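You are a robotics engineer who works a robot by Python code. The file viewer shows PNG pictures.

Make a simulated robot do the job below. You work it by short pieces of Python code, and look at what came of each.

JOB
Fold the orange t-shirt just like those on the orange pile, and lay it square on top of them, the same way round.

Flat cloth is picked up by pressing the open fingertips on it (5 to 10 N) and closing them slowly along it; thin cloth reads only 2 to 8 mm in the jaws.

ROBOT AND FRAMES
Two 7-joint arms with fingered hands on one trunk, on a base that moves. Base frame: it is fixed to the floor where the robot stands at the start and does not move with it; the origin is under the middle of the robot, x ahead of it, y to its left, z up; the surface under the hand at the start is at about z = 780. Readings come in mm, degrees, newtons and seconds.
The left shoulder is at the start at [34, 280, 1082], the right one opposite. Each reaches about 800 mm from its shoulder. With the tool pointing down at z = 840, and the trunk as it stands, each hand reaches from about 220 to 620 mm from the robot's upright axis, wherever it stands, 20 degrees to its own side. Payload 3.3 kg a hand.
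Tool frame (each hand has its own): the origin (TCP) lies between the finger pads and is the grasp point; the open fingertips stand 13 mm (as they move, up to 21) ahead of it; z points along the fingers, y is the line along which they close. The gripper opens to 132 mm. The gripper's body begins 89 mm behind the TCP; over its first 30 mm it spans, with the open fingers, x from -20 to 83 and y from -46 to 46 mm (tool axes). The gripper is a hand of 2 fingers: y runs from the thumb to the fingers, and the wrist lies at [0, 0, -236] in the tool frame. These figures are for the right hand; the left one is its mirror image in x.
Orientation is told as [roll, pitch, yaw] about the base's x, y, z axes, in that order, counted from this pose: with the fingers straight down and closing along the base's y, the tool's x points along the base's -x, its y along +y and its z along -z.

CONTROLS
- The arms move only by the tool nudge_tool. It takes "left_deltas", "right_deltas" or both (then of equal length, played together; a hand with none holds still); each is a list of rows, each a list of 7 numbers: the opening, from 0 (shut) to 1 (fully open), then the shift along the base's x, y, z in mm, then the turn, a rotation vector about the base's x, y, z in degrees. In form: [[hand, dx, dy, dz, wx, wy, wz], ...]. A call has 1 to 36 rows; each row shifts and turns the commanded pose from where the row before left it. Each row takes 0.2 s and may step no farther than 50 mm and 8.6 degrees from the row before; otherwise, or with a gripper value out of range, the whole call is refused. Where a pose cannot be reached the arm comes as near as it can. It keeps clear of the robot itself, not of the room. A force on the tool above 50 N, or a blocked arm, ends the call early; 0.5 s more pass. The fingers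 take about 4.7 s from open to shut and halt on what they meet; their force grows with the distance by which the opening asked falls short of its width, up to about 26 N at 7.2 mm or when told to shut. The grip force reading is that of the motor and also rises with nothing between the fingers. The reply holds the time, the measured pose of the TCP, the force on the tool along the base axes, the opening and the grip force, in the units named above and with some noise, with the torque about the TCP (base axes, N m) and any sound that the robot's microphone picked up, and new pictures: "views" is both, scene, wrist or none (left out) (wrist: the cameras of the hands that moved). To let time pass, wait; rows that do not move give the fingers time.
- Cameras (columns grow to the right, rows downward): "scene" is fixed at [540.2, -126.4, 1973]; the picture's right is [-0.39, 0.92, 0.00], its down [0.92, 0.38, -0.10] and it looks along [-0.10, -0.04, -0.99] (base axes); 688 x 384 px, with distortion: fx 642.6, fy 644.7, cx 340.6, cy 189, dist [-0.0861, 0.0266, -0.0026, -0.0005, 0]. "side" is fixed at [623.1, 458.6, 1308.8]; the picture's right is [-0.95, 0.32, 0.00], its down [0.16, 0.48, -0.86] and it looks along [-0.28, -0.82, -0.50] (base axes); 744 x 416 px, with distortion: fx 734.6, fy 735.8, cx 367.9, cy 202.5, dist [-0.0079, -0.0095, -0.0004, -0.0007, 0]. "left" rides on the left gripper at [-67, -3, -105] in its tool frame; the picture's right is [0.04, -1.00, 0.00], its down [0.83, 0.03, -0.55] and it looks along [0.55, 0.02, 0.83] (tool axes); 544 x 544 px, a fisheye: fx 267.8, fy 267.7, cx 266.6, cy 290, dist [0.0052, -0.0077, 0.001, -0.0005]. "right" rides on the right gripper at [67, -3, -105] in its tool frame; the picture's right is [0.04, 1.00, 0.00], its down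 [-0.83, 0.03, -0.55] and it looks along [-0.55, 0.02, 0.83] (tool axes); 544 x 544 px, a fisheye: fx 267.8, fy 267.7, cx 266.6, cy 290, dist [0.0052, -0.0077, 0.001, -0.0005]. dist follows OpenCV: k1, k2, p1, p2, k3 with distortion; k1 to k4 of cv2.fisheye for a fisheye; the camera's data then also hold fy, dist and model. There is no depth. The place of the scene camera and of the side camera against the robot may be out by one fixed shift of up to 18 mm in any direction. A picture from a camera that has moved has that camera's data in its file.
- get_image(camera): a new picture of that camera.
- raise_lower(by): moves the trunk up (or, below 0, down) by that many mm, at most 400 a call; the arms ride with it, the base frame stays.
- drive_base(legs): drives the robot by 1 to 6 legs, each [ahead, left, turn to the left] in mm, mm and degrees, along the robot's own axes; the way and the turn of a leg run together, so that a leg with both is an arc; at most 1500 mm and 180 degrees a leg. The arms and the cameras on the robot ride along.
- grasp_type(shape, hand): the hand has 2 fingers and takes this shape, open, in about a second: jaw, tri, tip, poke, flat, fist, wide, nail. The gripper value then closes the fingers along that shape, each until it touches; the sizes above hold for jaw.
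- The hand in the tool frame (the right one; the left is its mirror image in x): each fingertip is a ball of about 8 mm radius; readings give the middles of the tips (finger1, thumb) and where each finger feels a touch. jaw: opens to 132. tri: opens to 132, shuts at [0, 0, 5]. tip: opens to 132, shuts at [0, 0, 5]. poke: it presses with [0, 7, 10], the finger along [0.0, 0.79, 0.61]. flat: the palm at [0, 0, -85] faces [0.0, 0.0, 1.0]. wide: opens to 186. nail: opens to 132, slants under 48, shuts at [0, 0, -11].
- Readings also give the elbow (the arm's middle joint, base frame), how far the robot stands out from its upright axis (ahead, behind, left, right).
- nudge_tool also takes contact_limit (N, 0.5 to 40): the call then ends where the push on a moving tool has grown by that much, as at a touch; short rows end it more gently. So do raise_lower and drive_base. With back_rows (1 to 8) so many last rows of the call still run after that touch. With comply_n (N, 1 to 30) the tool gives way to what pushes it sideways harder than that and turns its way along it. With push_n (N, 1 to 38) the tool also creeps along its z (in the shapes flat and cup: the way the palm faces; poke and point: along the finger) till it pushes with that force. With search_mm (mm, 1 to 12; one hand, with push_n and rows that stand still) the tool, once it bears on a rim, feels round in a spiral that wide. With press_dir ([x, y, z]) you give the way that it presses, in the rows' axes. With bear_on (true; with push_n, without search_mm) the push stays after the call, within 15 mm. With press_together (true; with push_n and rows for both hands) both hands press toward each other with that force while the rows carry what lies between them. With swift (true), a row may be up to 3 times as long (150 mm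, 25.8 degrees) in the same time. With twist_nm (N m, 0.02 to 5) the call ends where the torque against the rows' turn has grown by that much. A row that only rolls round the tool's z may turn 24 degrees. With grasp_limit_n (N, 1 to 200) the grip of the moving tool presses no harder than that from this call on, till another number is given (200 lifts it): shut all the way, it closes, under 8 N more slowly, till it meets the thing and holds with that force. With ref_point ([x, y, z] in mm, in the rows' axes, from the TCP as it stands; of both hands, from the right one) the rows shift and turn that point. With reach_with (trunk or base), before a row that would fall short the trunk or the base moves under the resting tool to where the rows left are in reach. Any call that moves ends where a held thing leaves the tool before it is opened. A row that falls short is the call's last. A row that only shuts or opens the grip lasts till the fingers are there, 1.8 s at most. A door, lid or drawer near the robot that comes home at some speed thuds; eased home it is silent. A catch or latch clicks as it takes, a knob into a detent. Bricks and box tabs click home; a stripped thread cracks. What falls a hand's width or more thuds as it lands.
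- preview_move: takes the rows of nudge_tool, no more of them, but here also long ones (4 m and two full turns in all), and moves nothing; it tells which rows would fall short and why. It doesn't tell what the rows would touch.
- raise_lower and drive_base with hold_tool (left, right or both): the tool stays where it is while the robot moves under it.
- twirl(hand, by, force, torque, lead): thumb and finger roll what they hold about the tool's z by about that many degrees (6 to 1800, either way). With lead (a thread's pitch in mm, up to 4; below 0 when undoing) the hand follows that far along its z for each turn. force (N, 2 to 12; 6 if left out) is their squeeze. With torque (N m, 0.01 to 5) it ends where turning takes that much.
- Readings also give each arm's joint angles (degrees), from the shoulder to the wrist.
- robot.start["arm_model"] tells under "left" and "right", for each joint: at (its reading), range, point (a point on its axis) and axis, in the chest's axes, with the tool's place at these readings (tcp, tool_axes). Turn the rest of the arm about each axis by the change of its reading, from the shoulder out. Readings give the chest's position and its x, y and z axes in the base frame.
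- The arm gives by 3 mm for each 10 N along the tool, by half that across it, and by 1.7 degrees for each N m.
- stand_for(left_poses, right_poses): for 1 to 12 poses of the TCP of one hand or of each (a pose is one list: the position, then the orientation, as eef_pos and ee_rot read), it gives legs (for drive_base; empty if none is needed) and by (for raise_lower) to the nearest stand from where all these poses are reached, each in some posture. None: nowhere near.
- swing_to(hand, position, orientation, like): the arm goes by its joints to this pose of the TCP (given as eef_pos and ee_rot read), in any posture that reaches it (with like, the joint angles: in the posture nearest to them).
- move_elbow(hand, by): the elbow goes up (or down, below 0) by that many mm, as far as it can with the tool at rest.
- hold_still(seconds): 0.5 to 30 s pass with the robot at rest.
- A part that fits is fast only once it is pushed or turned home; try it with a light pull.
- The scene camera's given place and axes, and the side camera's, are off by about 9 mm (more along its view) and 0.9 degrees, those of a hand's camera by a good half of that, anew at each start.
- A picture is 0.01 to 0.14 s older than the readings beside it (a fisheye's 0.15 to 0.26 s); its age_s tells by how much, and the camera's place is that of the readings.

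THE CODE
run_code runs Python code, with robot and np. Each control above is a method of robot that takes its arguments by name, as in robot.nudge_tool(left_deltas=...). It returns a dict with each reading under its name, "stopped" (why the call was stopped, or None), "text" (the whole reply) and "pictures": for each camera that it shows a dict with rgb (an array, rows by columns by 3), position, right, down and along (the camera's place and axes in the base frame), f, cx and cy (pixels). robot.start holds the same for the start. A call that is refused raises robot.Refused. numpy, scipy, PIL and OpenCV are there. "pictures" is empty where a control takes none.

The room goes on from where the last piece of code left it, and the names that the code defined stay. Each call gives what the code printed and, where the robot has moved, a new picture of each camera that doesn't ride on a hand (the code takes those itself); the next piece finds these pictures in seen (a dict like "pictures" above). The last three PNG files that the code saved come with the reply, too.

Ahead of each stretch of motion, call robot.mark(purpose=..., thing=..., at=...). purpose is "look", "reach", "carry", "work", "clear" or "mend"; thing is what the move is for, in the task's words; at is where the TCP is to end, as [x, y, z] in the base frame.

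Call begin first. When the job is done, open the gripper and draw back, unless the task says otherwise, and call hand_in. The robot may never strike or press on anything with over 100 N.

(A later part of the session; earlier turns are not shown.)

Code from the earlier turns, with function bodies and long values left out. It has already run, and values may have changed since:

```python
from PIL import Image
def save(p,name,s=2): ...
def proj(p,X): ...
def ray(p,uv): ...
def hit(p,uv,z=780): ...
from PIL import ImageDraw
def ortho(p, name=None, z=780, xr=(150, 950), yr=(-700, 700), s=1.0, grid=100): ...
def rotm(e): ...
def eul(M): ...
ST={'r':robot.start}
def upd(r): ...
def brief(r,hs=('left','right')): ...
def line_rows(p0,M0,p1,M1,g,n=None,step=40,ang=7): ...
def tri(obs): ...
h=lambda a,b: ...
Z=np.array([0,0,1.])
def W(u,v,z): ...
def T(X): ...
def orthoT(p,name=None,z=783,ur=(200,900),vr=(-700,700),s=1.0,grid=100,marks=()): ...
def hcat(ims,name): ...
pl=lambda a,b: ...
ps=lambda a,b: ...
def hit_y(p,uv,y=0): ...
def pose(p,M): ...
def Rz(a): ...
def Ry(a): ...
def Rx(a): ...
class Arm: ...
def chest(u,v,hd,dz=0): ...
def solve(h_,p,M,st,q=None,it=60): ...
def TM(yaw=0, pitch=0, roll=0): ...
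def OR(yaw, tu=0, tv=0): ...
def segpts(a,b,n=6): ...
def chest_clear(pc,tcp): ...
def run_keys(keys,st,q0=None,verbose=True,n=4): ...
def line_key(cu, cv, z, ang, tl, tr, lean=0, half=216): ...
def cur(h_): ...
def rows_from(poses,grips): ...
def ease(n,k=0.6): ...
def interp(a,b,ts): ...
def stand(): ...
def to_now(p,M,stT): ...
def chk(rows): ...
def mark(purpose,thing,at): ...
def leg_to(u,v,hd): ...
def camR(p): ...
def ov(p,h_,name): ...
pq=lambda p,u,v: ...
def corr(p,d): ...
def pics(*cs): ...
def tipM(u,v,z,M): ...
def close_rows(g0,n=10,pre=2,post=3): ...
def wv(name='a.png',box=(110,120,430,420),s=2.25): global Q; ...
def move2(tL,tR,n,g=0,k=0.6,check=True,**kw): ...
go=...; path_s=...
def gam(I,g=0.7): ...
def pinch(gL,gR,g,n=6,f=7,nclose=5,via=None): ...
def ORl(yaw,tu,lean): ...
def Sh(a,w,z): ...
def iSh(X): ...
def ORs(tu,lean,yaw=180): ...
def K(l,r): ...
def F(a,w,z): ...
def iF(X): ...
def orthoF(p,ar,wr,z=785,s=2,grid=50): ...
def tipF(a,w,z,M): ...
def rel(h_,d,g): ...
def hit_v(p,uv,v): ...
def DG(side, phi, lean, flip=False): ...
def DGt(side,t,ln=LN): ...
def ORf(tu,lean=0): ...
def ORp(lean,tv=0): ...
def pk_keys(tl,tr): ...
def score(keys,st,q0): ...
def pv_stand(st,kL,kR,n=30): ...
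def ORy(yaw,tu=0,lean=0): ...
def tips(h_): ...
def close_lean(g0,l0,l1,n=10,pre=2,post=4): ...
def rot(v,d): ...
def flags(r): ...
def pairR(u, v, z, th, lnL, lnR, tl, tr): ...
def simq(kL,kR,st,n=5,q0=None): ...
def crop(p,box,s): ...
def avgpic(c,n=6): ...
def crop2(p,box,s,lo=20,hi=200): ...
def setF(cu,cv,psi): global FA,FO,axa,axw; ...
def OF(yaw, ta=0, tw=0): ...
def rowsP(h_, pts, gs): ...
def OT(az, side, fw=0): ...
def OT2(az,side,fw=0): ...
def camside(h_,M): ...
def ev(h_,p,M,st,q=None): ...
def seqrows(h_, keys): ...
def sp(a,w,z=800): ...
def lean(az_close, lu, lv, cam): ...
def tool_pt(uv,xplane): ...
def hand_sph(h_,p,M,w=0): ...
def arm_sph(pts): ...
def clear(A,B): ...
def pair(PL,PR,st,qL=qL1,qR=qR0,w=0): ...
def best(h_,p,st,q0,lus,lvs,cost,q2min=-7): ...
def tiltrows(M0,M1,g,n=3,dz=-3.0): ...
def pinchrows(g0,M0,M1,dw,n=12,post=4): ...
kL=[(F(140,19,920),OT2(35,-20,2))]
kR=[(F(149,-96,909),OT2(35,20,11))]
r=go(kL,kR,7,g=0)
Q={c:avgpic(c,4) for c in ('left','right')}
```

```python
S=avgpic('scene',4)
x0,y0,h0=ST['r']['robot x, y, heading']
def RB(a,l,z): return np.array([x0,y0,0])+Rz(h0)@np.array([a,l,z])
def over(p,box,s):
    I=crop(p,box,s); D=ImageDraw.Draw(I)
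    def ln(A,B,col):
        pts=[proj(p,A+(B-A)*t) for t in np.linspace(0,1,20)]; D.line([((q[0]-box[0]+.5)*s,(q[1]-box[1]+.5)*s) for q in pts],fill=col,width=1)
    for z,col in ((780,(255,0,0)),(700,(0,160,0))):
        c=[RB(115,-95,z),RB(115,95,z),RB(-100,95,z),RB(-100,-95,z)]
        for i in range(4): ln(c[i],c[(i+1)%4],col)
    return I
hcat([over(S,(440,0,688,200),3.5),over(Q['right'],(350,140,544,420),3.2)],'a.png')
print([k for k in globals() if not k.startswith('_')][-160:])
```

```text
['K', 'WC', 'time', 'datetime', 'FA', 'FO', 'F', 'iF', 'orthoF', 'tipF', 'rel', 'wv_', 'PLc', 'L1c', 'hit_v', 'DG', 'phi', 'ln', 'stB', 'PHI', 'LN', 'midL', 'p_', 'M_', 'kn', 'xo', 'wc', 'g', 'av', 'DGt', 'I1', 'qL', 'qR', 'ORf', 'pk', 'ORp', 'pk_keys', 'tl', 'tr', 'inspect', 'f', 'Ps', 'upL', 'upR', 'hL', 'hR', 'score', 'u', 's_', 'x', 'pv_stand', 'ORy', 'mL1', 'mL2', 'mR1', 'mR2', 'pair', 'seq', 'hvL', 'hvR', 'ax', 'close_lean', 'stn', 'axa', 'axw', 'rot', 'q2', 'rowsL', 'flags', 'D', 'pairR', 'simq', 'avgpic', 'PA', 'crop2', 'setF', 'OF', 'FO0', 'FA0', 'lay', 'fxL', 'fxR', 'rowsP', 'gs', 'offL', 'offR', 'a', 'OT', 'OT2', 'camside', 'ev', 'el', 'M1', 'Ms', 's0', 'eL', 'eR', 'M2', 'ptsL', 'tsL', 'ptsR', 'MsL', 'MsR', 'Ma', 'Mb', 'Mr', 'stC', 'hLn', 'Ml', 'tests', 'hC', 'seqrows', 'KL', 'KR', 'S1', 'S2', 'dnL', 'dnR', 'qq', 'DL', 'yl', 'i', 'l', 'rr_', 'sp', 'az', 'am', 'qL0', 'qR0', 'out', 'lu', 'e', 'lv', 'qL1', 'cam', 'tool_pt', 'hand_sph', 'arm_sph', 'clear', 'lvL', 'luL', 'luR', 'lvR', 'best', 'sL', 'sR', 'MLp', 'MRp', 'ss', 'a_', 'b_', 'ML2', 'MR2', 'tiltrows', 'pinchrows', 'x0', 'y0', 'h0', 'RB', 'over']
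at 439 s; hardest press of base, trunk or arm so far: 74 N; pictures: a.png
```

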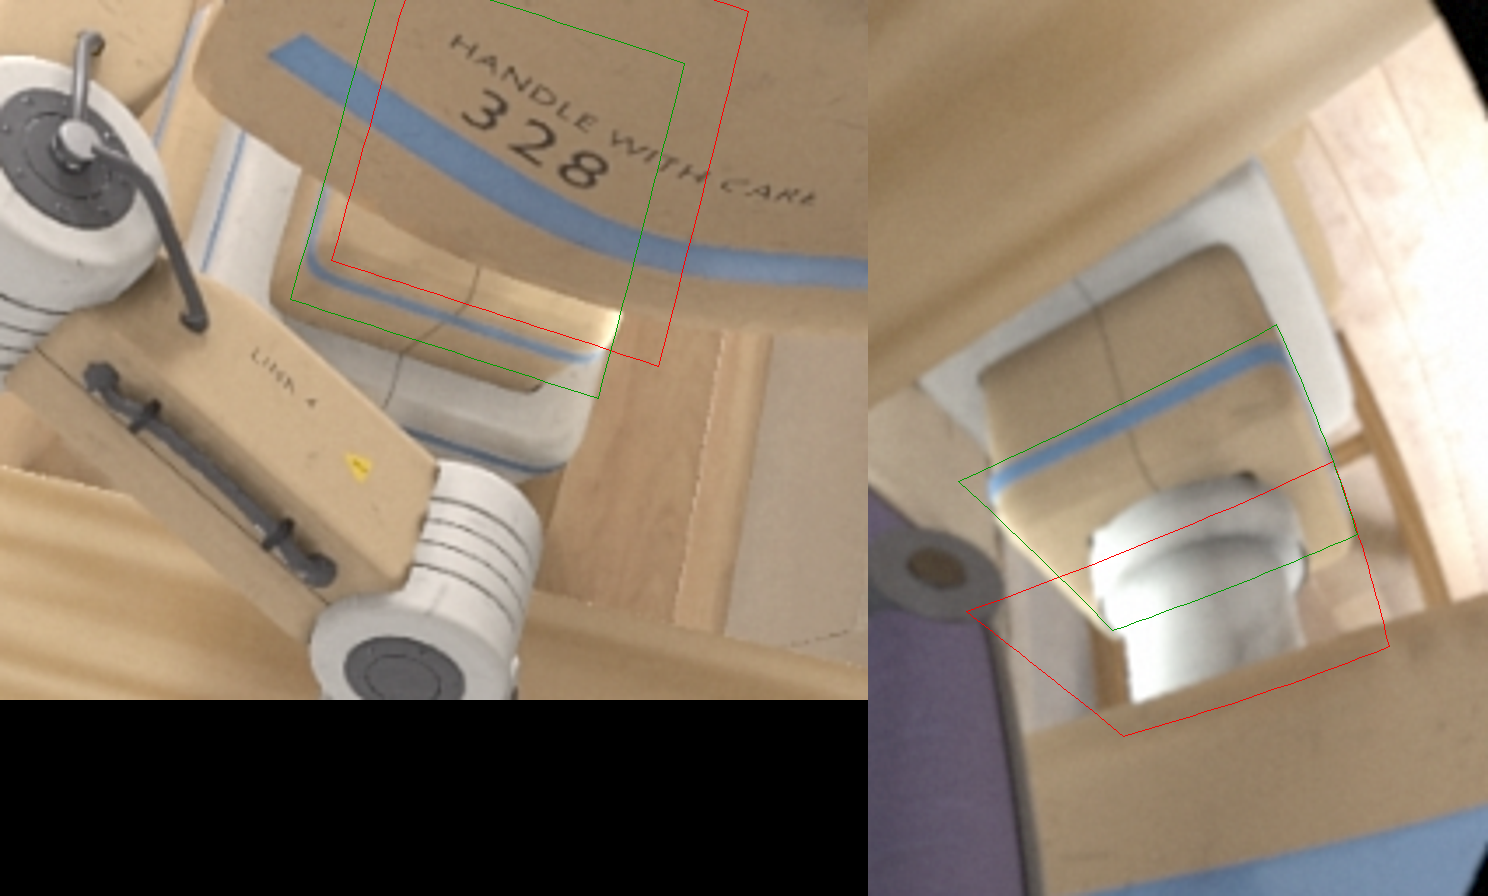

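```python
stF=(110,203,13.5)
KL=[(W(738,322,1040),lean(0,41,-28,0)),(W(738,335,990),lean(0,40,-24,0)),(W(738,400,945),lean(0,36,-16,0)),(W(738,460,895),lean(0,33,-12,0)),(W(738,490,850),lean(0,33,-10,0))]
KR=[(W(631,322,1020),lean(0,15,24,0)),(W(631,334,970),lean(0,15,26,0)),(W(631,391,930),lean(0,16,35,0)),(W(631,447,885),lean(0,18,45,0)),(W(631,473,848),lean(0,20,49,0))]
for a,b in zip(KL,KR): print(pair(a,b,stF))
print('open',pair(KL[-1],KR[-1],stF,w=40)['clr'])
print(pv_stand(stF,KL,KR)[:600])
hL,hR=to_now(*KL[0],stF),to_now(*KR[0],stF); print(iF(hL[0]),iF(hR[0]),T(hL[0]),T(hR[0]))
```

```text
{'eL': np.float64(0.0), 'eR': np.float64(0.0), 'qL': array([ 122.,   -4., -113.,   47.,  -40.,   22.,  -21.]), 'qR': array([ 132.,   -2., -112.,   62.,  -57.,   32.,    3.]), 'clr': 7, 'elb': array([ 343.,  499., 1206.]), 'lowL': 1061, 'lowR': 1068}
{'eL': np.float64(0.0), 'eR': np.float64(0.0), 'qL': array([ 118.,   -3., -114.,   51.,  -39.,   17.,  -24.]), 'qR': array([ 123.,    1., -106.,   67.,  -58.,   20.,    3.]), 'clr': 8, 'elb': array([ 350.,  507., 1188.]), 'lowL': 1019, 'lowR': 1014}
{'eL': np.float64(0.0), 'eR': np.float64(0.0), 'qL': array([ 115.,   -1., -118.,   45.,  -43.,   21.,  -35.]), 'qR': array([108.,  -1., -93.,  64., -57.,   3.,  -2.]), 'clr': 17, 'elb': array([ 355.,  517., 1171.]), 'lowL': 991, 'lowR': 957}
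{'eL': np.float64(0.0), 'eR': np.float64(0.0), 'qL': array([ 108.,    1., -120.,   38.,  -45.,   24.,  -46.]), 'qR': array([ 95.,  -3., -89.,  62., -44.,  -9.,  -8.]), 'clr': 22, 'elb': array([ 361.,  529., 1140.]), 'lowL': 948, 'lowR': 891}
{'eL': np.float64(0.0), 'eR': np.float64(0.0), 'qL': array([ 103.,    3., -120.,   37.,  -42.,   20.,  -51.]), 'qR': array([ 88.,  -6., -90.,  57., -35., -13., -13.]), 'clr': 25, 'elb': array([ 363.,  543., 1114.]), 'lowL': 904, 'lowR': 845}
open 5
every row is in reach
left fingertips at the last pose, as now bent (base frame): [[603.0, 365.0, 844.0], [620.0, 364.0, 854.0]]
right fingertips at the last pose, as now bent (base frame): [[493.0, 369.0, 844.0], [511.0, 361.0, 849.0]]
[ 328.38471888   75.69556012 1040.        ] [ 243.15601765   11.00345483 1020.        ] [ 608.65124256   98.79187394 1040.        ] [ 506.77339754  131.50127157 1020.        ]
at 439 s; hardest press of base, trunk or arm so far: 74 N; pictures: scene, side
```

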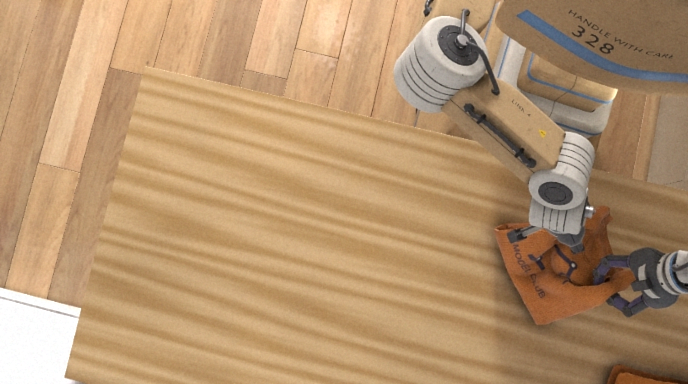

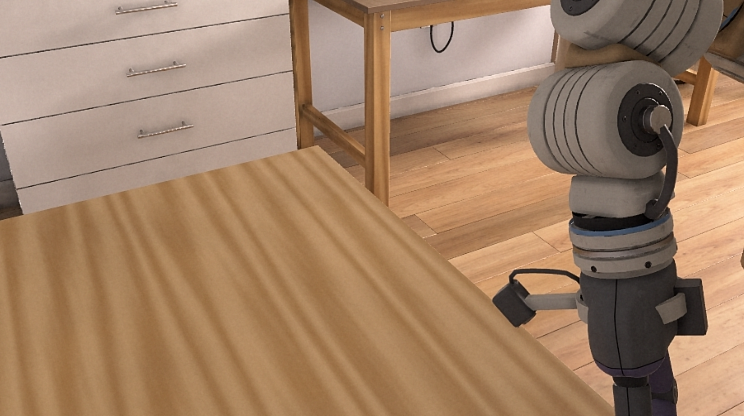

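```python
KL=[(W(740,322,1040),lean(0,38,-31,0)),(W(740,335,990),lean(0,37,-28,0)),(W(740,400,945),lean(0,34,-20,0)),(W(740,460,895),lean(0,33,-16,0)),(W(740,490,850),lean(0,33,-15,0))]
KR=[(W(629,322,1020),lean(0,28,30,0)),(W(629,334,970),lean(0,28,31,0)),(W(629,391,930),lean(0,28,38,0)),(W(629,447,885),lean(0,28,47,0)),(W(629,473,848),lean(0,28,51,0))]
for a,b in zip(KL,KR): print(pair(a,b,stF))
print('open',pair(KL[-1],KR[-1],stF,w=30)['clr'],pair(KL[-1],KR[-1],stF,w=40)['clr'])
print(pv_stand(stF,KL,KR)[:300])
H=hand_sph('right',*KR[-1]); print(np.array([np.r_[T(x[:3]),x[3]] for x in H[26:30]]).round())
hL,hR=to_now(*KL[0],stF),to_now(*KR[0],stF)
mL=(F(205,26,1000),OT2(20,-24,15)); mR=(F(192,-85,982),OT2(20,23,17))
m2L=(W(555,150,1036),OT2(-2,-28,28)); m2R=(m2L[0]-111*W(np.cos(np.radians(-2)),np.sin(np.radians(-2)),0)-20*Z,OT2(-2,27,23))
simq([mL,m2L,hL],[mR,m2R,hR],stand())
ss=np.array([0,0.35,0.7,1]); a_=path_s([cur('left'),mL,m2L,hL],ss,ease(20,0.6)); b_=path_s([cur('right'),mR,m2R,hR],ss,ease(20,0.6))
print([round(clear(hand_sph('left',*x),hand_sph('right',*y))) for x,y in zip(a_,b_)])
print([round(np.linalg.norm((x[0]-y[0])[:2])) for x,y in zip(a_,b_)])
print([iF((x[0]+y[0])/2).round().tolist() for x,y in zip(a_,b_)][::2])
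```

```text
{'eL': np.float64(0.0), 'eR': np.float64(0.0), 'qL': array([ 121.,   -5., -116.,   41.,  -37.,   30.,  -20.]), 'qR': array([ 130.,    6., -104.,   85.,  -58.,    5.,   17.]), 'clr': 20, 'elb': array([ 346.,  493., 1200.]), 'lowL': 1059, 'lowR': 1050}
{'eL': np.float64(0.0), 'eR': np.float64(0.0), 'qL': array([ 117.,   -3., -116.,   45.,  -37.,   25.,  -23.]), 'qR': array([ 122.,    6., -102.,   87.,  -58.,   -5.,   16.]), 'clr': 21, 'elb': array([ 352.,  505., 1182.]), 'lowL': 1015, 'lowR': 998}
{'eL': np.float64(0.0), 'eR': np.float64(0.0), 'qL': array([ 113.,   -2., -120.,   40.,  -41.,   28.,  -35.]), 'qR': array([106.,   2., -92.,  79., -56., -19.,   9.]), 'clr': 26, 'elb': array([ 357.,  514., 1163.]), 'lowL': 987, 'lowR': 944}
{'eL': np.float64(0.0), 'eR': np.float64(0.0), 'qL': array([ 108.,    2., -120.,   37.,  -42.,   27.,  -45.]), 'qR': array([ 93.,  -2., -90.,  72., -42., -27.,  -3.]), 'clr': 30, 'elb': array([ 361.,  537., 1136.]), 'lowL': 944, 'lowR': 882}
{'eL': np.float64(0.0), 'eR': np.float64(0.0), 'qL': array([ 102.,    5., -120.,   36.,  -39.,   25.,  -49.]), 'qR': array([ 85.,  -5., -91.,  65., -30., -28., -11.]), 'clr': 29, 'elb': array([ 362.,  550., 1109.]), 'lowL': 901, 'lowR': 837}
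open 14 10
every row is in reach
left fingertips at the last pose, as now bent (base frame): [[605.0, 364.0, 844.0], [621.0, 364.0, 853.0]]
right fingertips at the last pose, as now bent (base frame): [[492.0, 370.0, 844.0], [509.0, 360.0, 850.0]]
[[580. 389. 890.  16.]
 [580. 379. 878.  16.]
 [580. 369. 865.  16.]
 [580. 359. 853.  16.]]
l 1 [ 134.    3. -114.   77.  -56.   24.   20.] 0 0 elb [ 259.  427. 1259.]
l 2 [ 132.    4. -117.   67.  -44.   25.   -1.] 0 0 elb [ 266.  429. 1250.]
l 3 [ 122.   -5. -120.   42.  -33.   32.  -16.] 0 0 elb [ 285.  382. 1202.]
r 1 [ 127.   18. -101.   94.  -55.   29.  -21.] 0 0 elb [ 223. -187. 1233.]
r 2 [ 131.   11. -100.   91.  -56.   15.    5.] 0 0 elb [ 222. -149. 1250.]
r 3 [ 132.    6. -106.   85.  -56.    6.   18.] 0 0 elb [ 223. -126. 1252.]
[35, 36, 37, 37, 37, 37, 36, 36, 37, 35, 29, 24, 21, 22, 24, 24, 23, 22, 21, 20, 20]
[117, 117, 117, 116, 115, 114, 113, 112, 112, 110, 108, 107, 109, 111, 112, 113, 113, 112, 112, 111, 111]
[[145.0, -39.0, 914.0], [155.0, -40.0, 929.0], [169.0, -39.0, 950.0], [185.0, -36.0, 973.0], [200.0, -28.0, 993.0], [208.0, -11.0, 1011.0], [215.0, 9.0, 1023.0], [231.0, 22.0, 1027.0], [252.0, 32.0, 1029.0], [271.0, 39.0, 1030.0], [286.0, 43.0, 1030.0]]
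at 439 s; hardest press of base, trunk or arm so far: 74 N; pictures: scene, side
```

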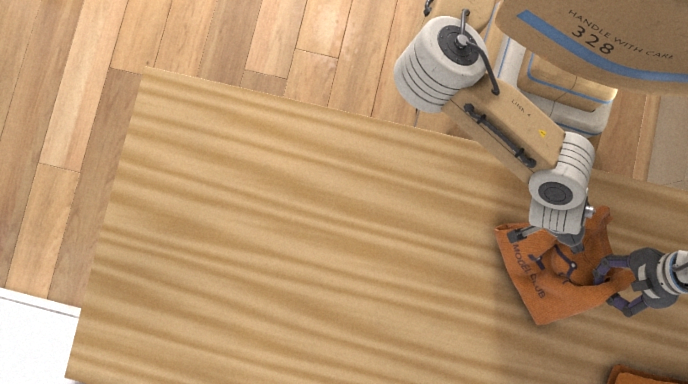

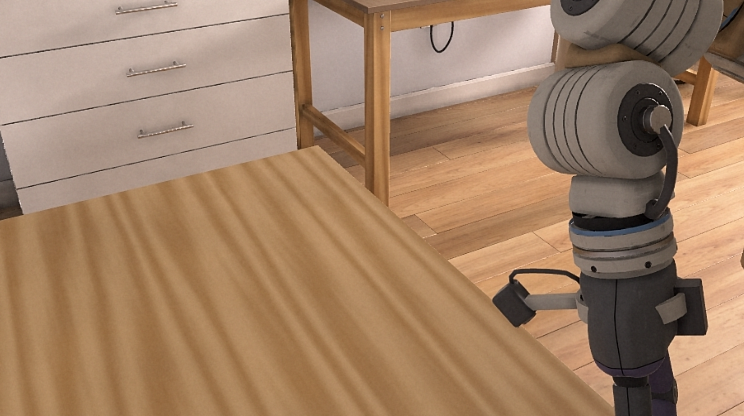

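```python
mark('carry','orange t-shirt',hL[0])
r=go([mL,m2L,hL],[mR,m2R,hR],24,g=0,s=ss,k=0.7)
if r:
    flags(r); print(r['left_fingertips'],r['right_fingertips']); P=pics('scene','side'); Q=pics('left','right')
    hcat([gam(Image.fromarray(Q[c]['rgb']).resize((816,816))) for c in Q],'b.png')
    hcat([crop(P['scene'],(400,150,688,384),3),crop(P['side'],(250,150,744,416),2)],'c.png')
```

```text
t 445.2 stopped None
left [ 585.7  198.6 1040.3] [-37.7  31.2  82.2] F [0.4, 0.5, 0.3] w 7.7 gf 11.9 q [ 121.   -4. -110.   42.  -42.   27.  -24.]
right [ 476.6  214.3 1019.5] [-28.  -29.9  81.7] F [0.1, 0.0, -0.3] w 10.0 gf 11.9 q [ 129.    6. -100.   84.  -62.    3.   16.]
['hardest press of base, trunk or arm so far: 74 N', 'stops so far: 1']
[[-0.4, 6.6, 2.9], [0.3, -12.2, 4.0]] [[0.4, 8.6, 2.8], [0.6, -11.7, 3.8]]
at 446 s; hardest press of base, trunk or arm so far: 74 N; pictures: scene, side, b.png, c.png
```

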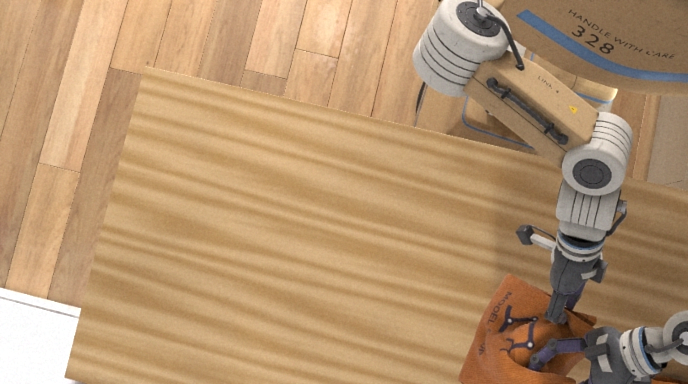

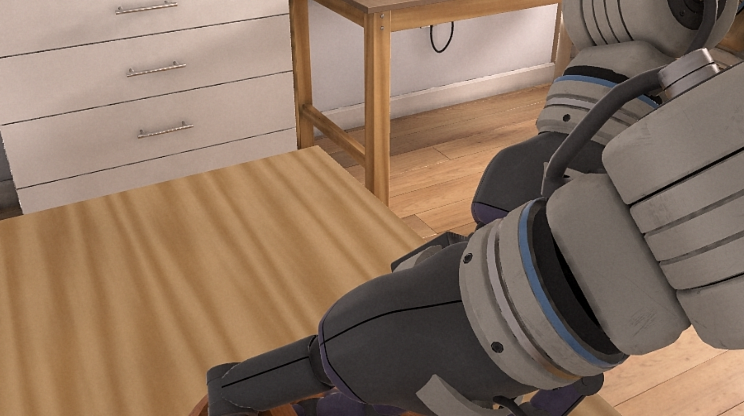

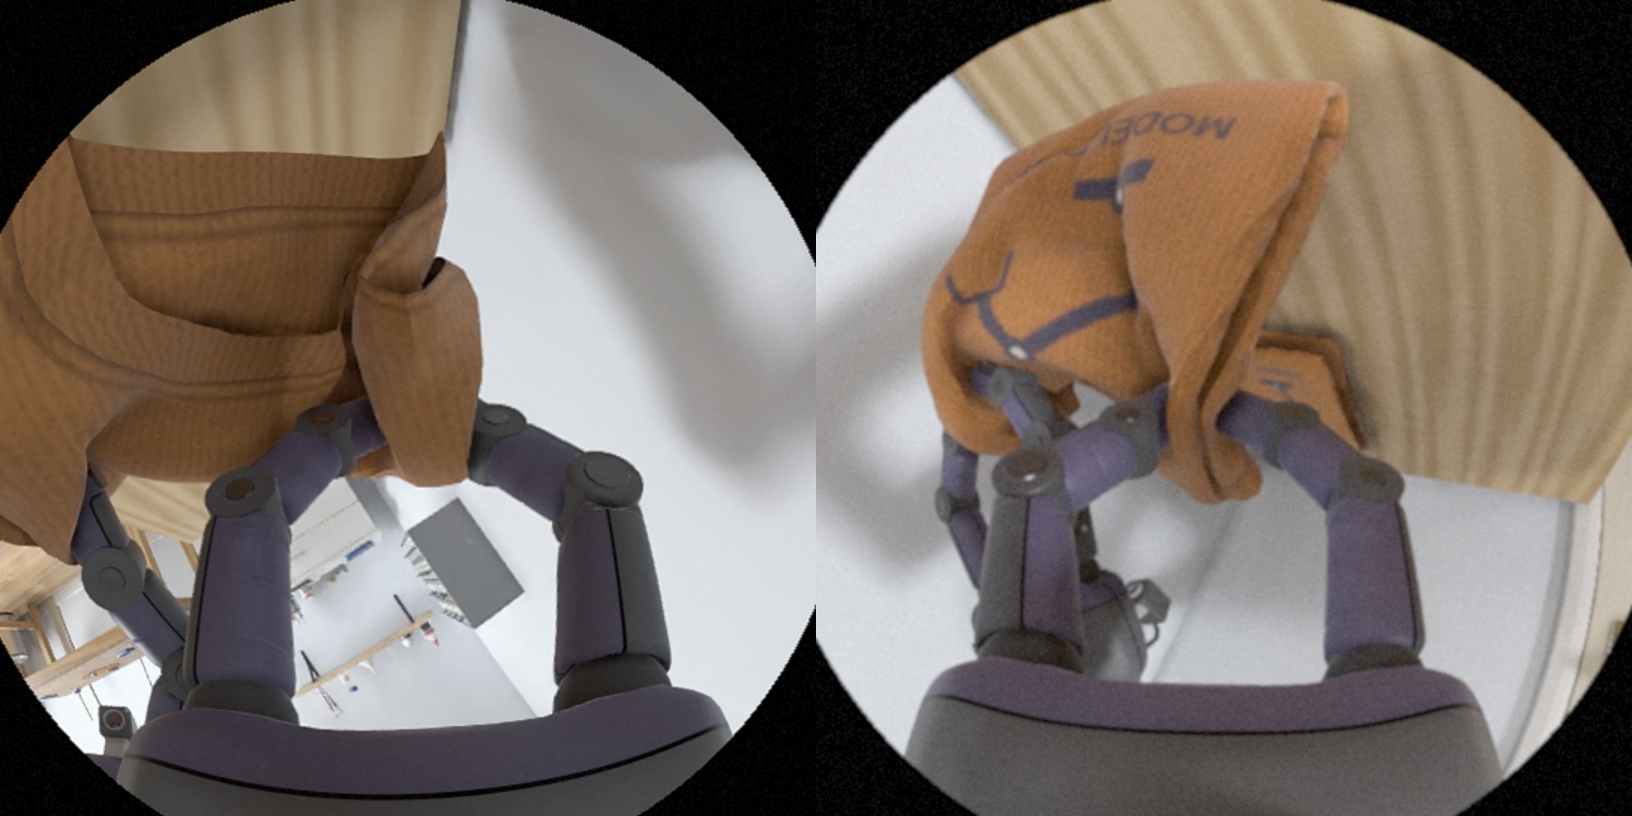

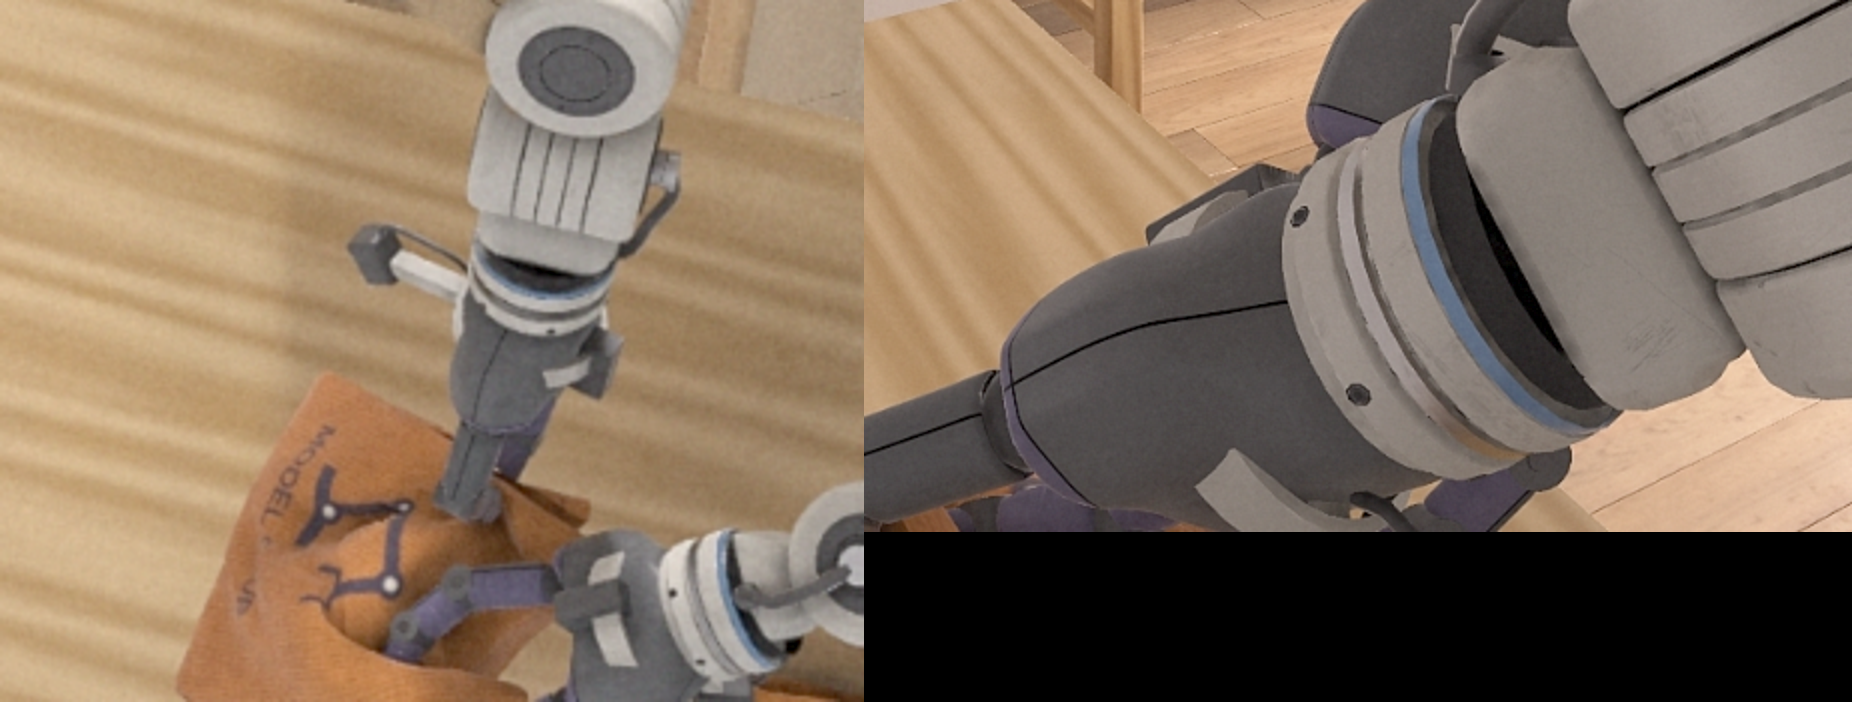

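```python
S=avgpic('scene',3); Qr=avgpic('right',3)
def toF_(X): # where X will be (table frame) once the robot is at stF
    s0=stand(); return T(Rz(stF[2]-s0[2])@(X-W(s0[0],s0[1],0))+W(stF[0],stF[1],0)).round(1)
for nm,a,b in [('near fold',(346,58),(510,274.5)),('far fold',(124,106),(459.5,378)),('top dot',((1018-816)/1.5,352/1.5),(400+390/3,150+585/3)),('base dot',((1122-816)/1.5,196/1.5),(400+329/3,150+511/3))]:
    X,e=tri([(Qr,np.array(a)),(S,np.array(b))]); print(nm,T(X).round(1),toF_(X),e)
print(leg_to(*stF))
```

```text
near fold [469.   68.3 910.2] [614.3 250.3 910.2] [np.float64(3.8), np.float64(1.5)]
far fold [649.2  19.9 926.7] [800.7 259.3 926.7] [np.float64(1.9), np.float64(1.3)]
top dot [ 567.6   88.7 1027.8] [ 702.   299.8 1027.8] [np.float64(1.7), np.float64(0.7)]
base dot [541.2  69.8 964.9] [682.7 273.8 964.9] [np.float64(1.1), np.float64(0.5)]
[137.8282393258125, 14.631302155395879, 17.8]
at 446 s; hardest press of base, trunk or arm so far: 74 N; pictures: none, as the robot has not moved
```

```python
mark('carry','orange t-shirt',KL[0][0])
r=upd(robot.drive_base(legs=[leg_to(*stF)])); brief(r); flags(r); print(stand()); print(T(cur('left')[0]),T(cur('right')[0]))
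Q={c:avgpic(c,2) for c in ('left','right')}
hcat([gam(Image.fromarray(Q[c]['rgb']).resize((816,816))) for c in Q],'b.png')
```

```text
t 447.9 stopped None
left [ 676.3  434.4 1039.7] [-37.7  31.2  99.4] F [0.2, 0.5, 0.2] w 7.5 gf 11.4 q [ 121.   -4. -110.   43.  -42.   27.  -24.]
right [ 568.2  417.3 1019.1] [-27.9 -29.9  98.9] F [0.0, -0.1, -0.3] w 10.0 gf 11.7 q [ 129.    6. -100.   84.  -62.    3.   16.]
['hardest press of base, trunk or arm so far: 74 N', 'stops so far: 1']
(np.float64(109.95799848493957), np.float64(201.58543739364217), 12.6, -1.099999999999909)
[ 739.27346344  315.5309751  1039.7       ] [ 629.83554627  316.69814439 1019.1       ]
at 449 s; hardest press of base, trunk or arm so far: 74 N; pictures: scene, side, b.png
```

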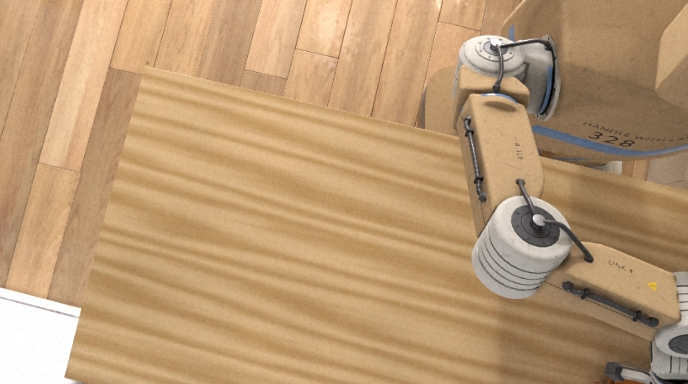

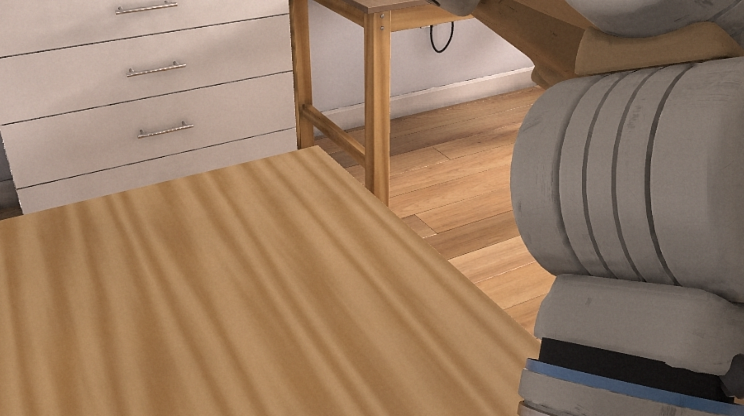

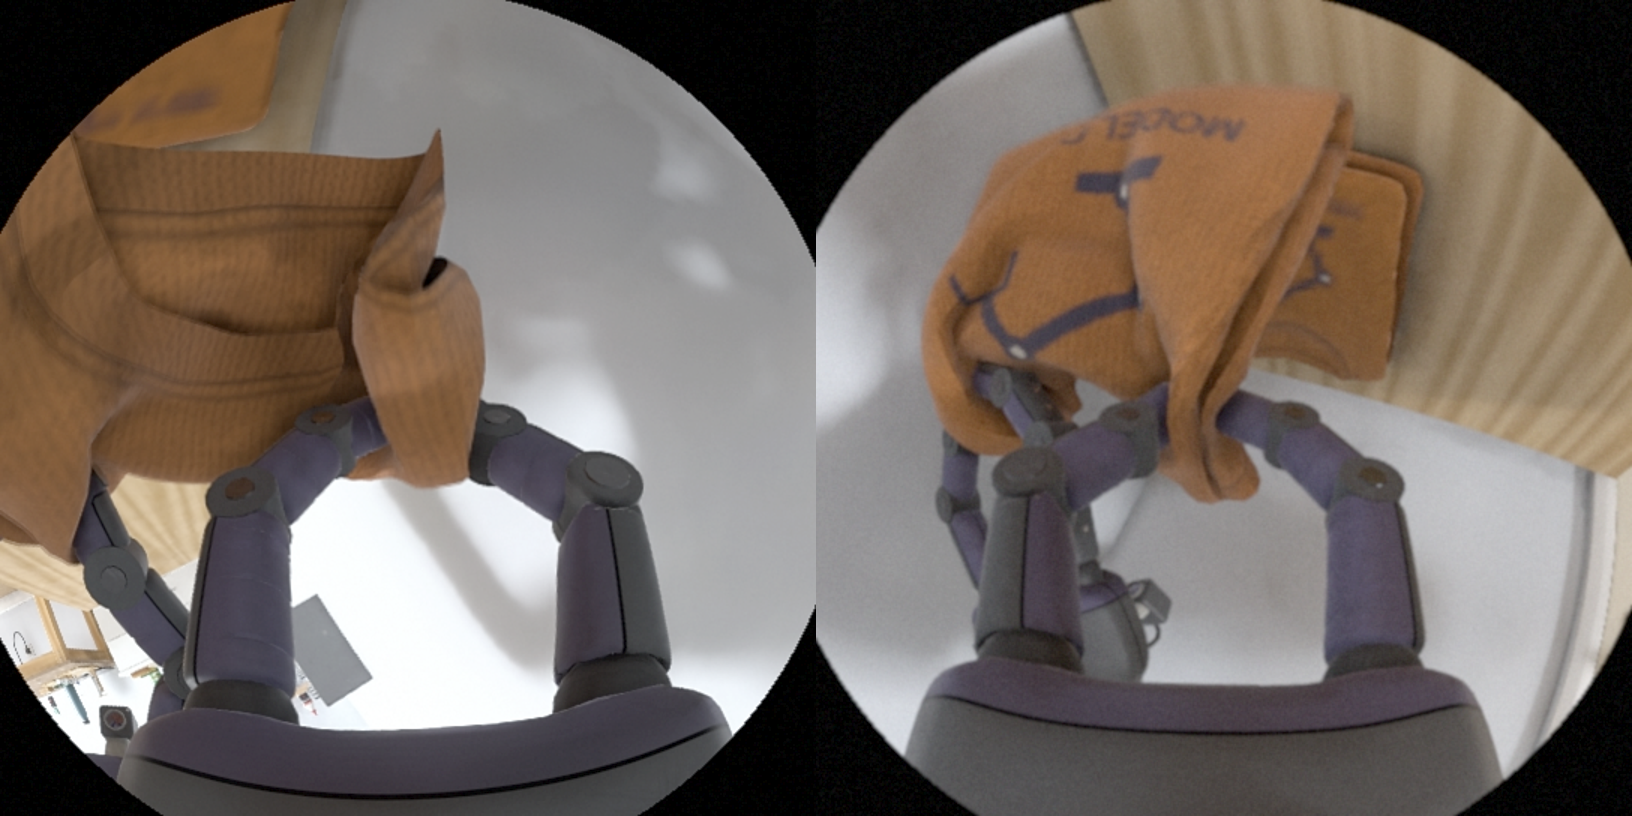

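```python
Q={c:avgpic(c,4) for c in ('left','right')}
mk=[(590,316),(781,316),(590,540),(781,540),(663,380),(647,423),(695,458)]
hcat([gam(orthoT(Q[c],z=818,ur=(540,850),vr=(260,620),s=2.4,grid=50,marks=mk)) for c in ('right','left')],'a.png')
```

```text
at 449 s; hardest press of base, trunk or arm so far: 74 N; pictures: a.png
```

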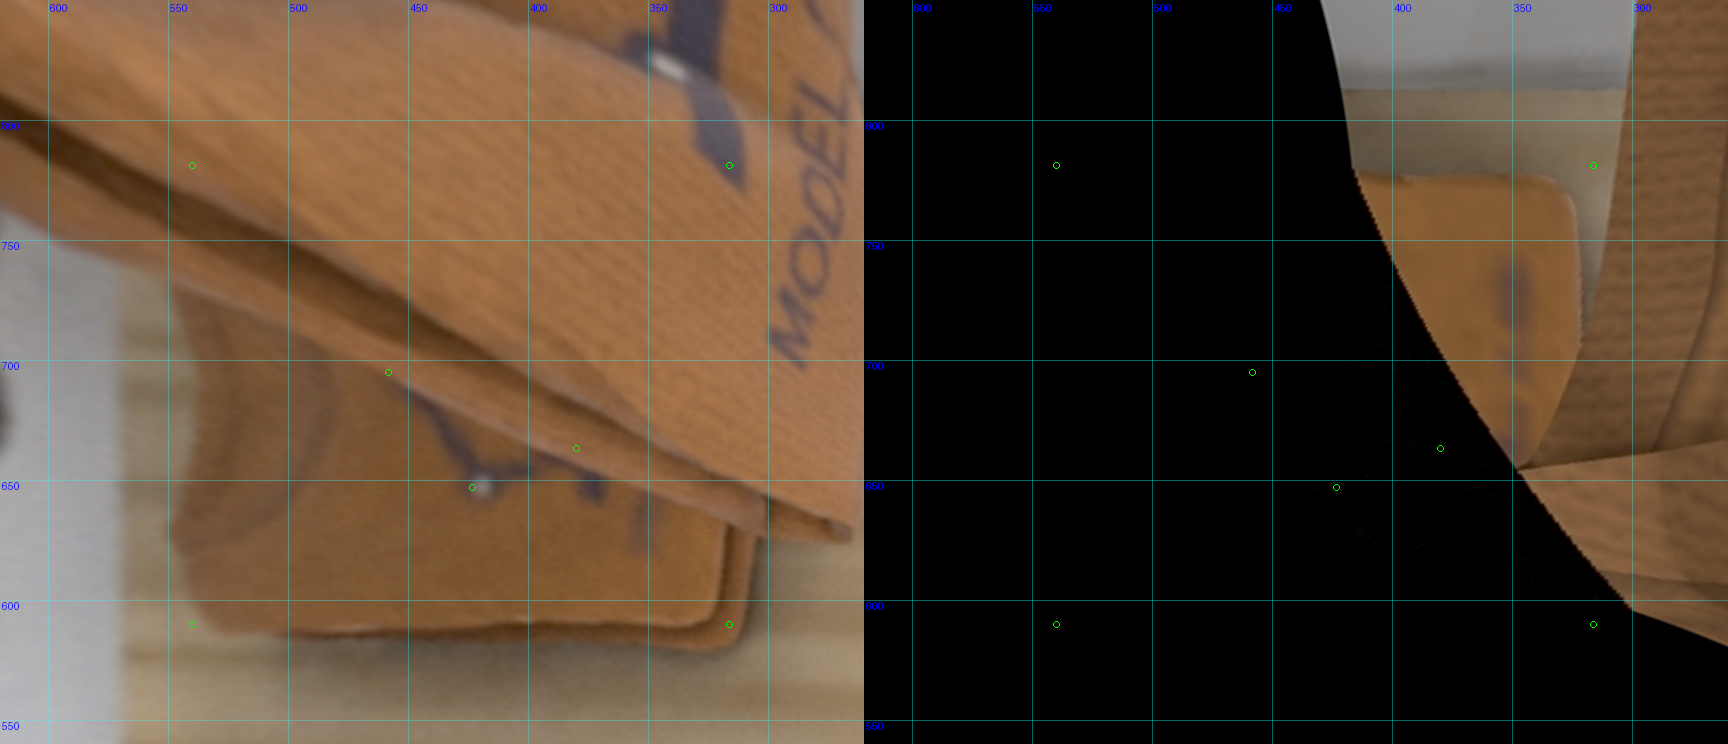

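```python
st3=stand()[:3]
KL=[(W(733,350,985),lean(0,36,-26,0)),(W(731,378,938),lean(0,34,-20,0)),(W(735,445,892),lean(0,31,-15,0)),(W(737.5,487,852),lean(0,31,-14,0))]
KR=[(W(622,348,966),lean(0,26,31,0)),(W(620,372,922),lean(0,25,36,0)),(W(624,431,884),lean(-3,26,47,0)),(W(626.5,468,851),lean(-7,22,53,0))]
for a,b in zip(KL,KR): print(pair(a,b,st3))
print(robot.preview_move(left_deltas=rows_from([cur('left')]+KL,0),right_deltas=rows_from([cur('right')]+KR,0))['text'][:200])
mark('carry','orange t-shirt',KL[-1][0])
r=go(KL[:2],KR[:2],12,g=0,s=np.array([0,0.55,1]))
if r:
    flags(r); Q={c:avgpic(c,3) for c in ('left','right')}
    hcat([gam(Image.fromarray(Q[c]['rgb']).resize((816,816))) for c in Q],'b.png')
    hcat([gam(orthoT(Q[c],z=822,ur=(540,850),vr=(260,620),s=2.4,grid=50,marks=mk)) for c in ('right','left')],'a.png')
```

```text
{'eL': np.float64(0.0), 'eR': np.float64(0.0), 'qL': array([ 118.,    1., -116.,   50.,  -39.,   23.,  -25.]), 'qR': array([ 120.,    2., -100.,   82.,  -58.,   -2.,   14.]), 'clr': 21, 'elb': array([ 352.,  521., 1188.]), 'lowL': 1015, 'lowR': 995}
{'eL': np.float64(0.0), 'eR': np.float64(0.0), 'qL': array([ 114.,    1., -118.,   49.,  -41.,   22.,  -31.]), 'qR': array([107.,   3., -93.,  81., -57., -14.,   8.]), 'clr': 23, 'elb': array([ 358.,  523., 1171.]), 'lowL': 980, 'lowR': 942}
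{'eL': np.float64(0.0), 'eR': np.float64(0.0), 'qL': array([ 108.,    2., -120.,   39.,  -44.,   26.,  -44.]), 'qR': array([ 93.,  -1., -90.,  75., -43., -28.,   1.]), 'clr': 32, 'elb': array([ 365.,  529., 1140.]), 'lowL': 945, 'lowR': 882}
{'eL': np.float64(0.0), 'eR': np.float64(0.0), 'qL': array([ 103.,    4., -120.,   34.,  -42.,   26.,  -50.]), 'qR': array([ 85.,  -6., -90.,  66., -31., -28.,  -7.]), 'clr': 31, 'elb': array([ 367.,  542., 1112.]), 'lowL': 906, 'lowR': 839}
every row is in reach
left fingertips at the last pose, as now bent (base frame): [[642.0, 601.0, 846.0], [658.0, 605.0, 855.0]]
right fingertips at the last pose, as now bent (base frame): [[533.0, 5
t 452.4 stopped None
left [657.3 493.9 938.8] [-34.1  19.9  99.8] F [0.3, 0.3, 0.5] w 7.5 gf 11.7 q [ 115.    2. -116.   51.  -42.   20.  -31.]
right [548.5 469.6 922. ] [-25.  -35.9  99.3] F [0.0, 0.5, 0.4] w 10.0 gf 11.5 q [ 114.    3. -102.   85.  -50.  -10.   16.]
['hardest press of base, trunk or arm so far: 74 N', 'stops so far: 1']
at 453 s; hardest press of base, trunk or arm so far: 74 N; pictures: scene, side, b.png, a.png
```

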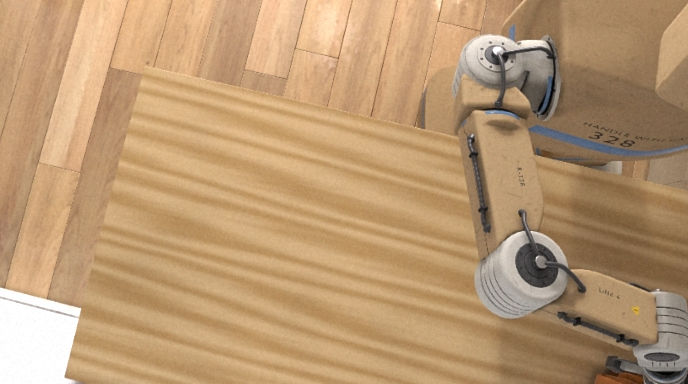

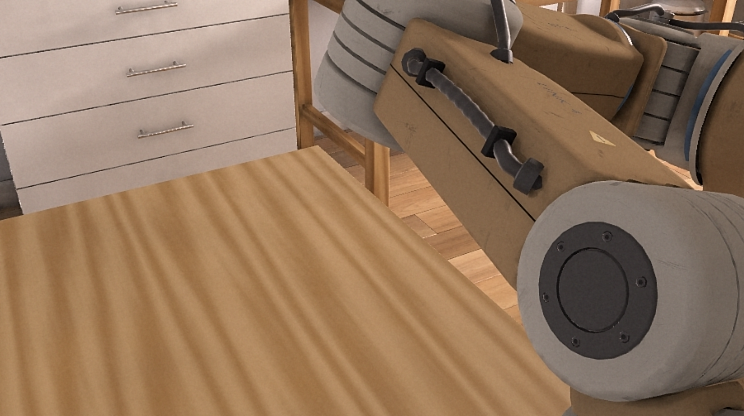

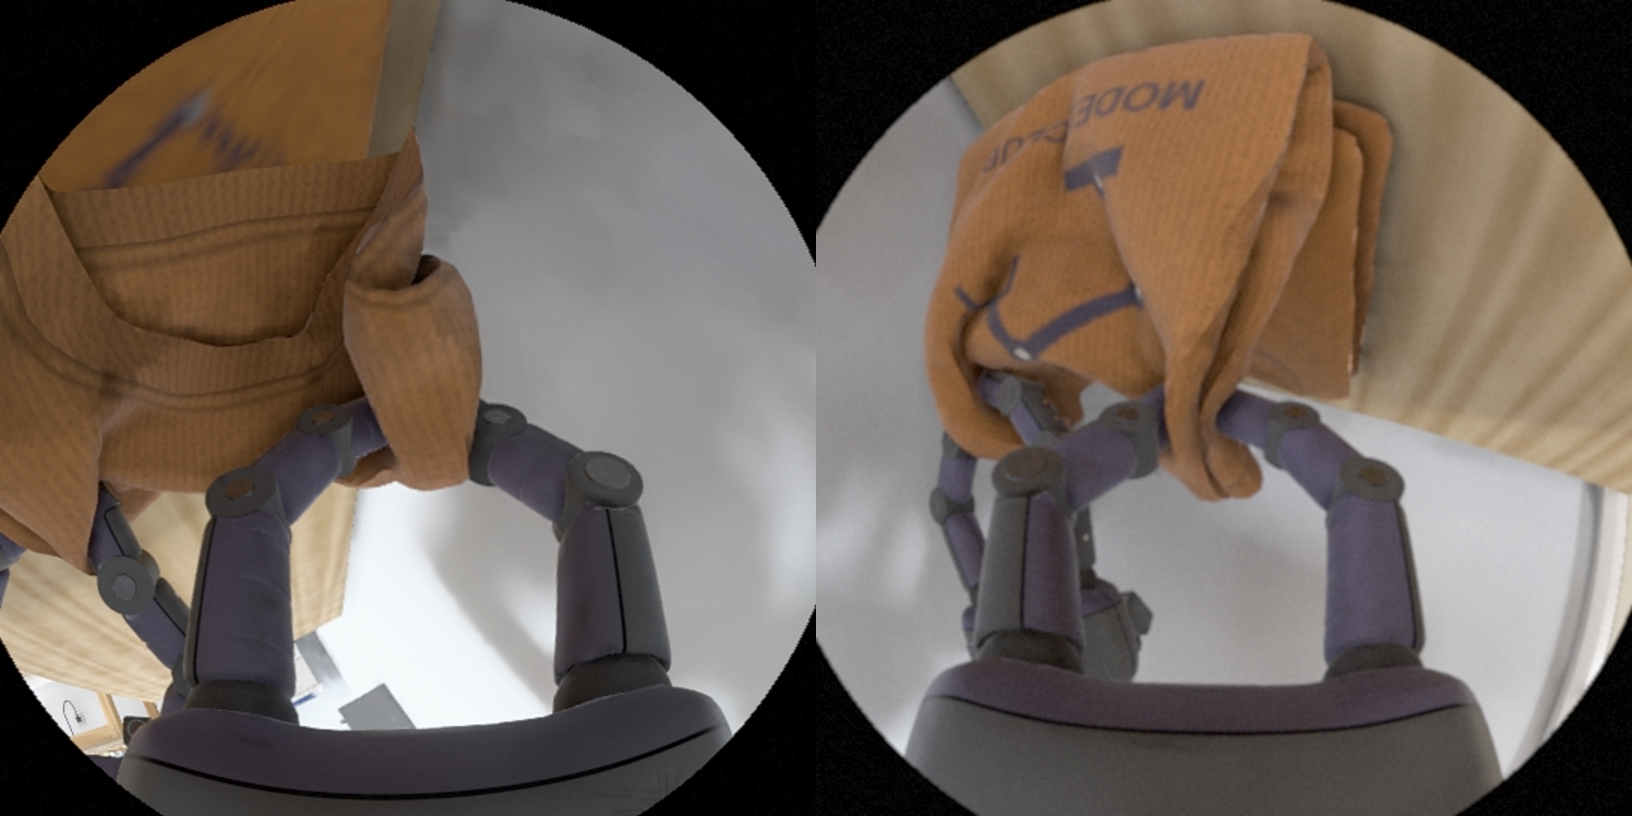

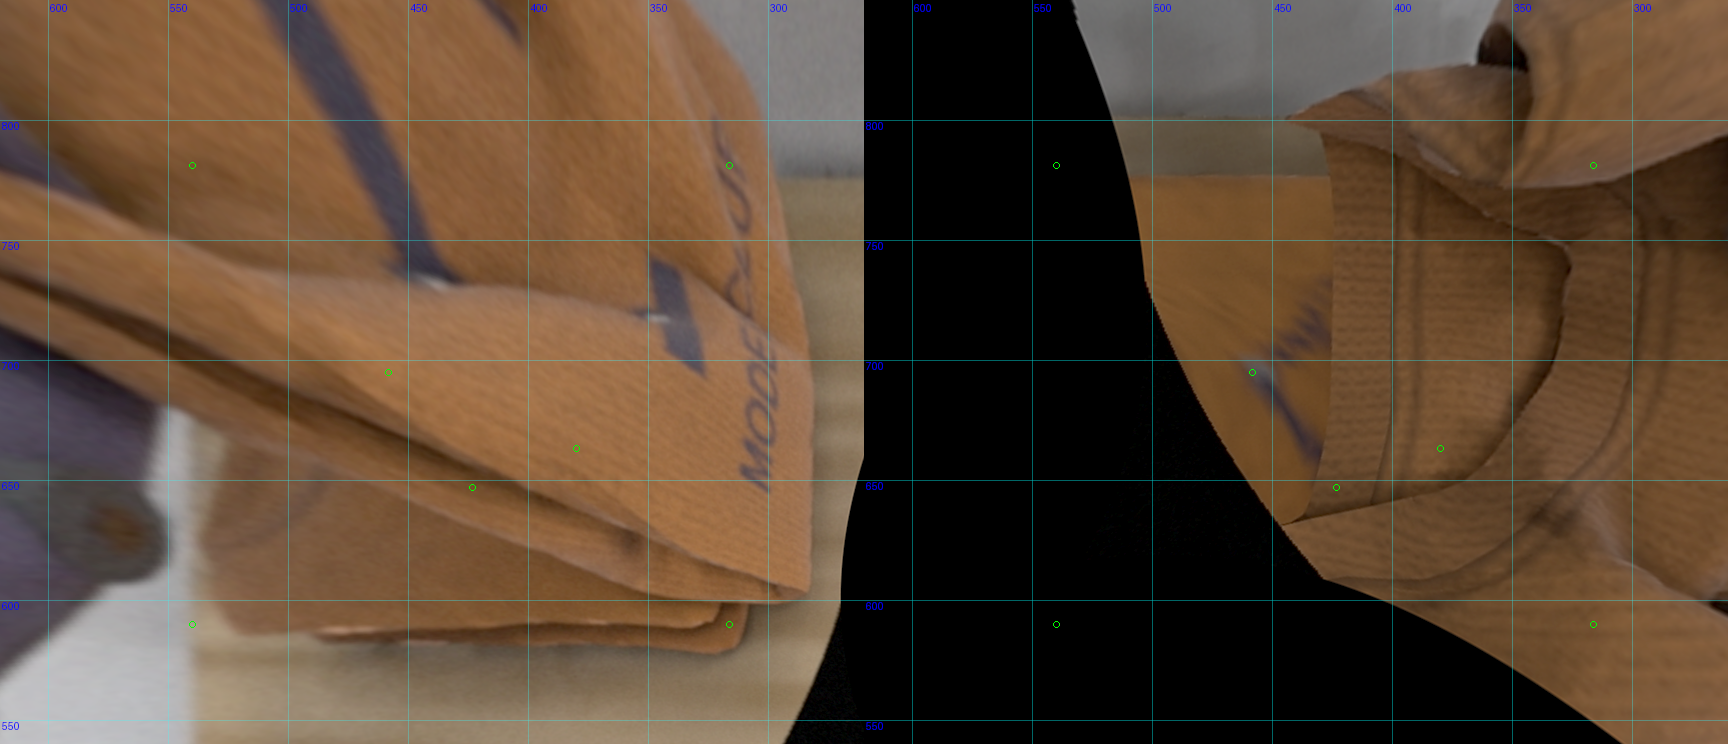

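```python
kL=[(W(729,408,943),lean(0,32,-18,0)),(W(732,448,898),lean(0,31,-15,0))]
kR=[(W(618,401,928),lean(0,25,40,0)),(W(621,434,889),lean(-3,26,47,0))]
for a,b in zip(kL,kR): print(pair(a,b,st3))
r=go(kL,kR,11,g=0,s=np.array([0,0.4,1]))
if r:
    flags(r); Q={c:avgpic(c,3) for c in ('left','right')}
    hcat([gam(Image.fromarray(Q[c]['rgb']).resize((816,816))) for c in Q],'b.png')
    hcat([gam(orthoT(Q[c],z=825,ur=(540,850),vr=(260,620),s=2.4,grid=50,marks=mk)) for c in ('right','left')],'a.png')
```

```text
{'eL': np.float64(0.0), 'eR': np.float64(0.0), 'qL': array([ 115.,    1., -119.,   45.,  -44.,   27.,  -36.]), 'qR': array([104.,   0., -89.,  77., -55., -17.,   6.]), 'clr': 26, 'elb': array([ 357.,  524., 1173.]), 'lowL': 990, 'lowR': 940}
{'eL': np.float64(0.0), 'eR': np.float64(0.0), 'qL': array([ 110.,    3., -120.,   41.,  -44.,   26.,  -43.]), 'qR': array([ 94.,  -2., -89.,  75., -44., -28.,   2.]), 'clr': 32, 'elb': array([ 363.,  535., 1146.]), 'lowL': 951, 'lowR': 887}
t 455.2 stopped None
left [647.8 564.4 897.9] [-31.2  15.2  99.3] F [0.2, 0.4, 0.5] w 7.5 gf 12.1 q [ 112.    4. -123.   45.  -41.   26.  -40.]
right [539.2 532.3 888.9] [-26.5 -47.1  97.3] F [-0.4, 0.2, 0.1] w 10.0 gf 11.7 q [ 105.   -3. -105.   79.  -37.  -22.   16.]
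['hardest press of base, trunk or arm so far: 74 N', 'stops so far: 1']
at 455 s; hardest press of base, trunk or arm so far: 74 N; pictures: scene, side, b.png, a.png
```

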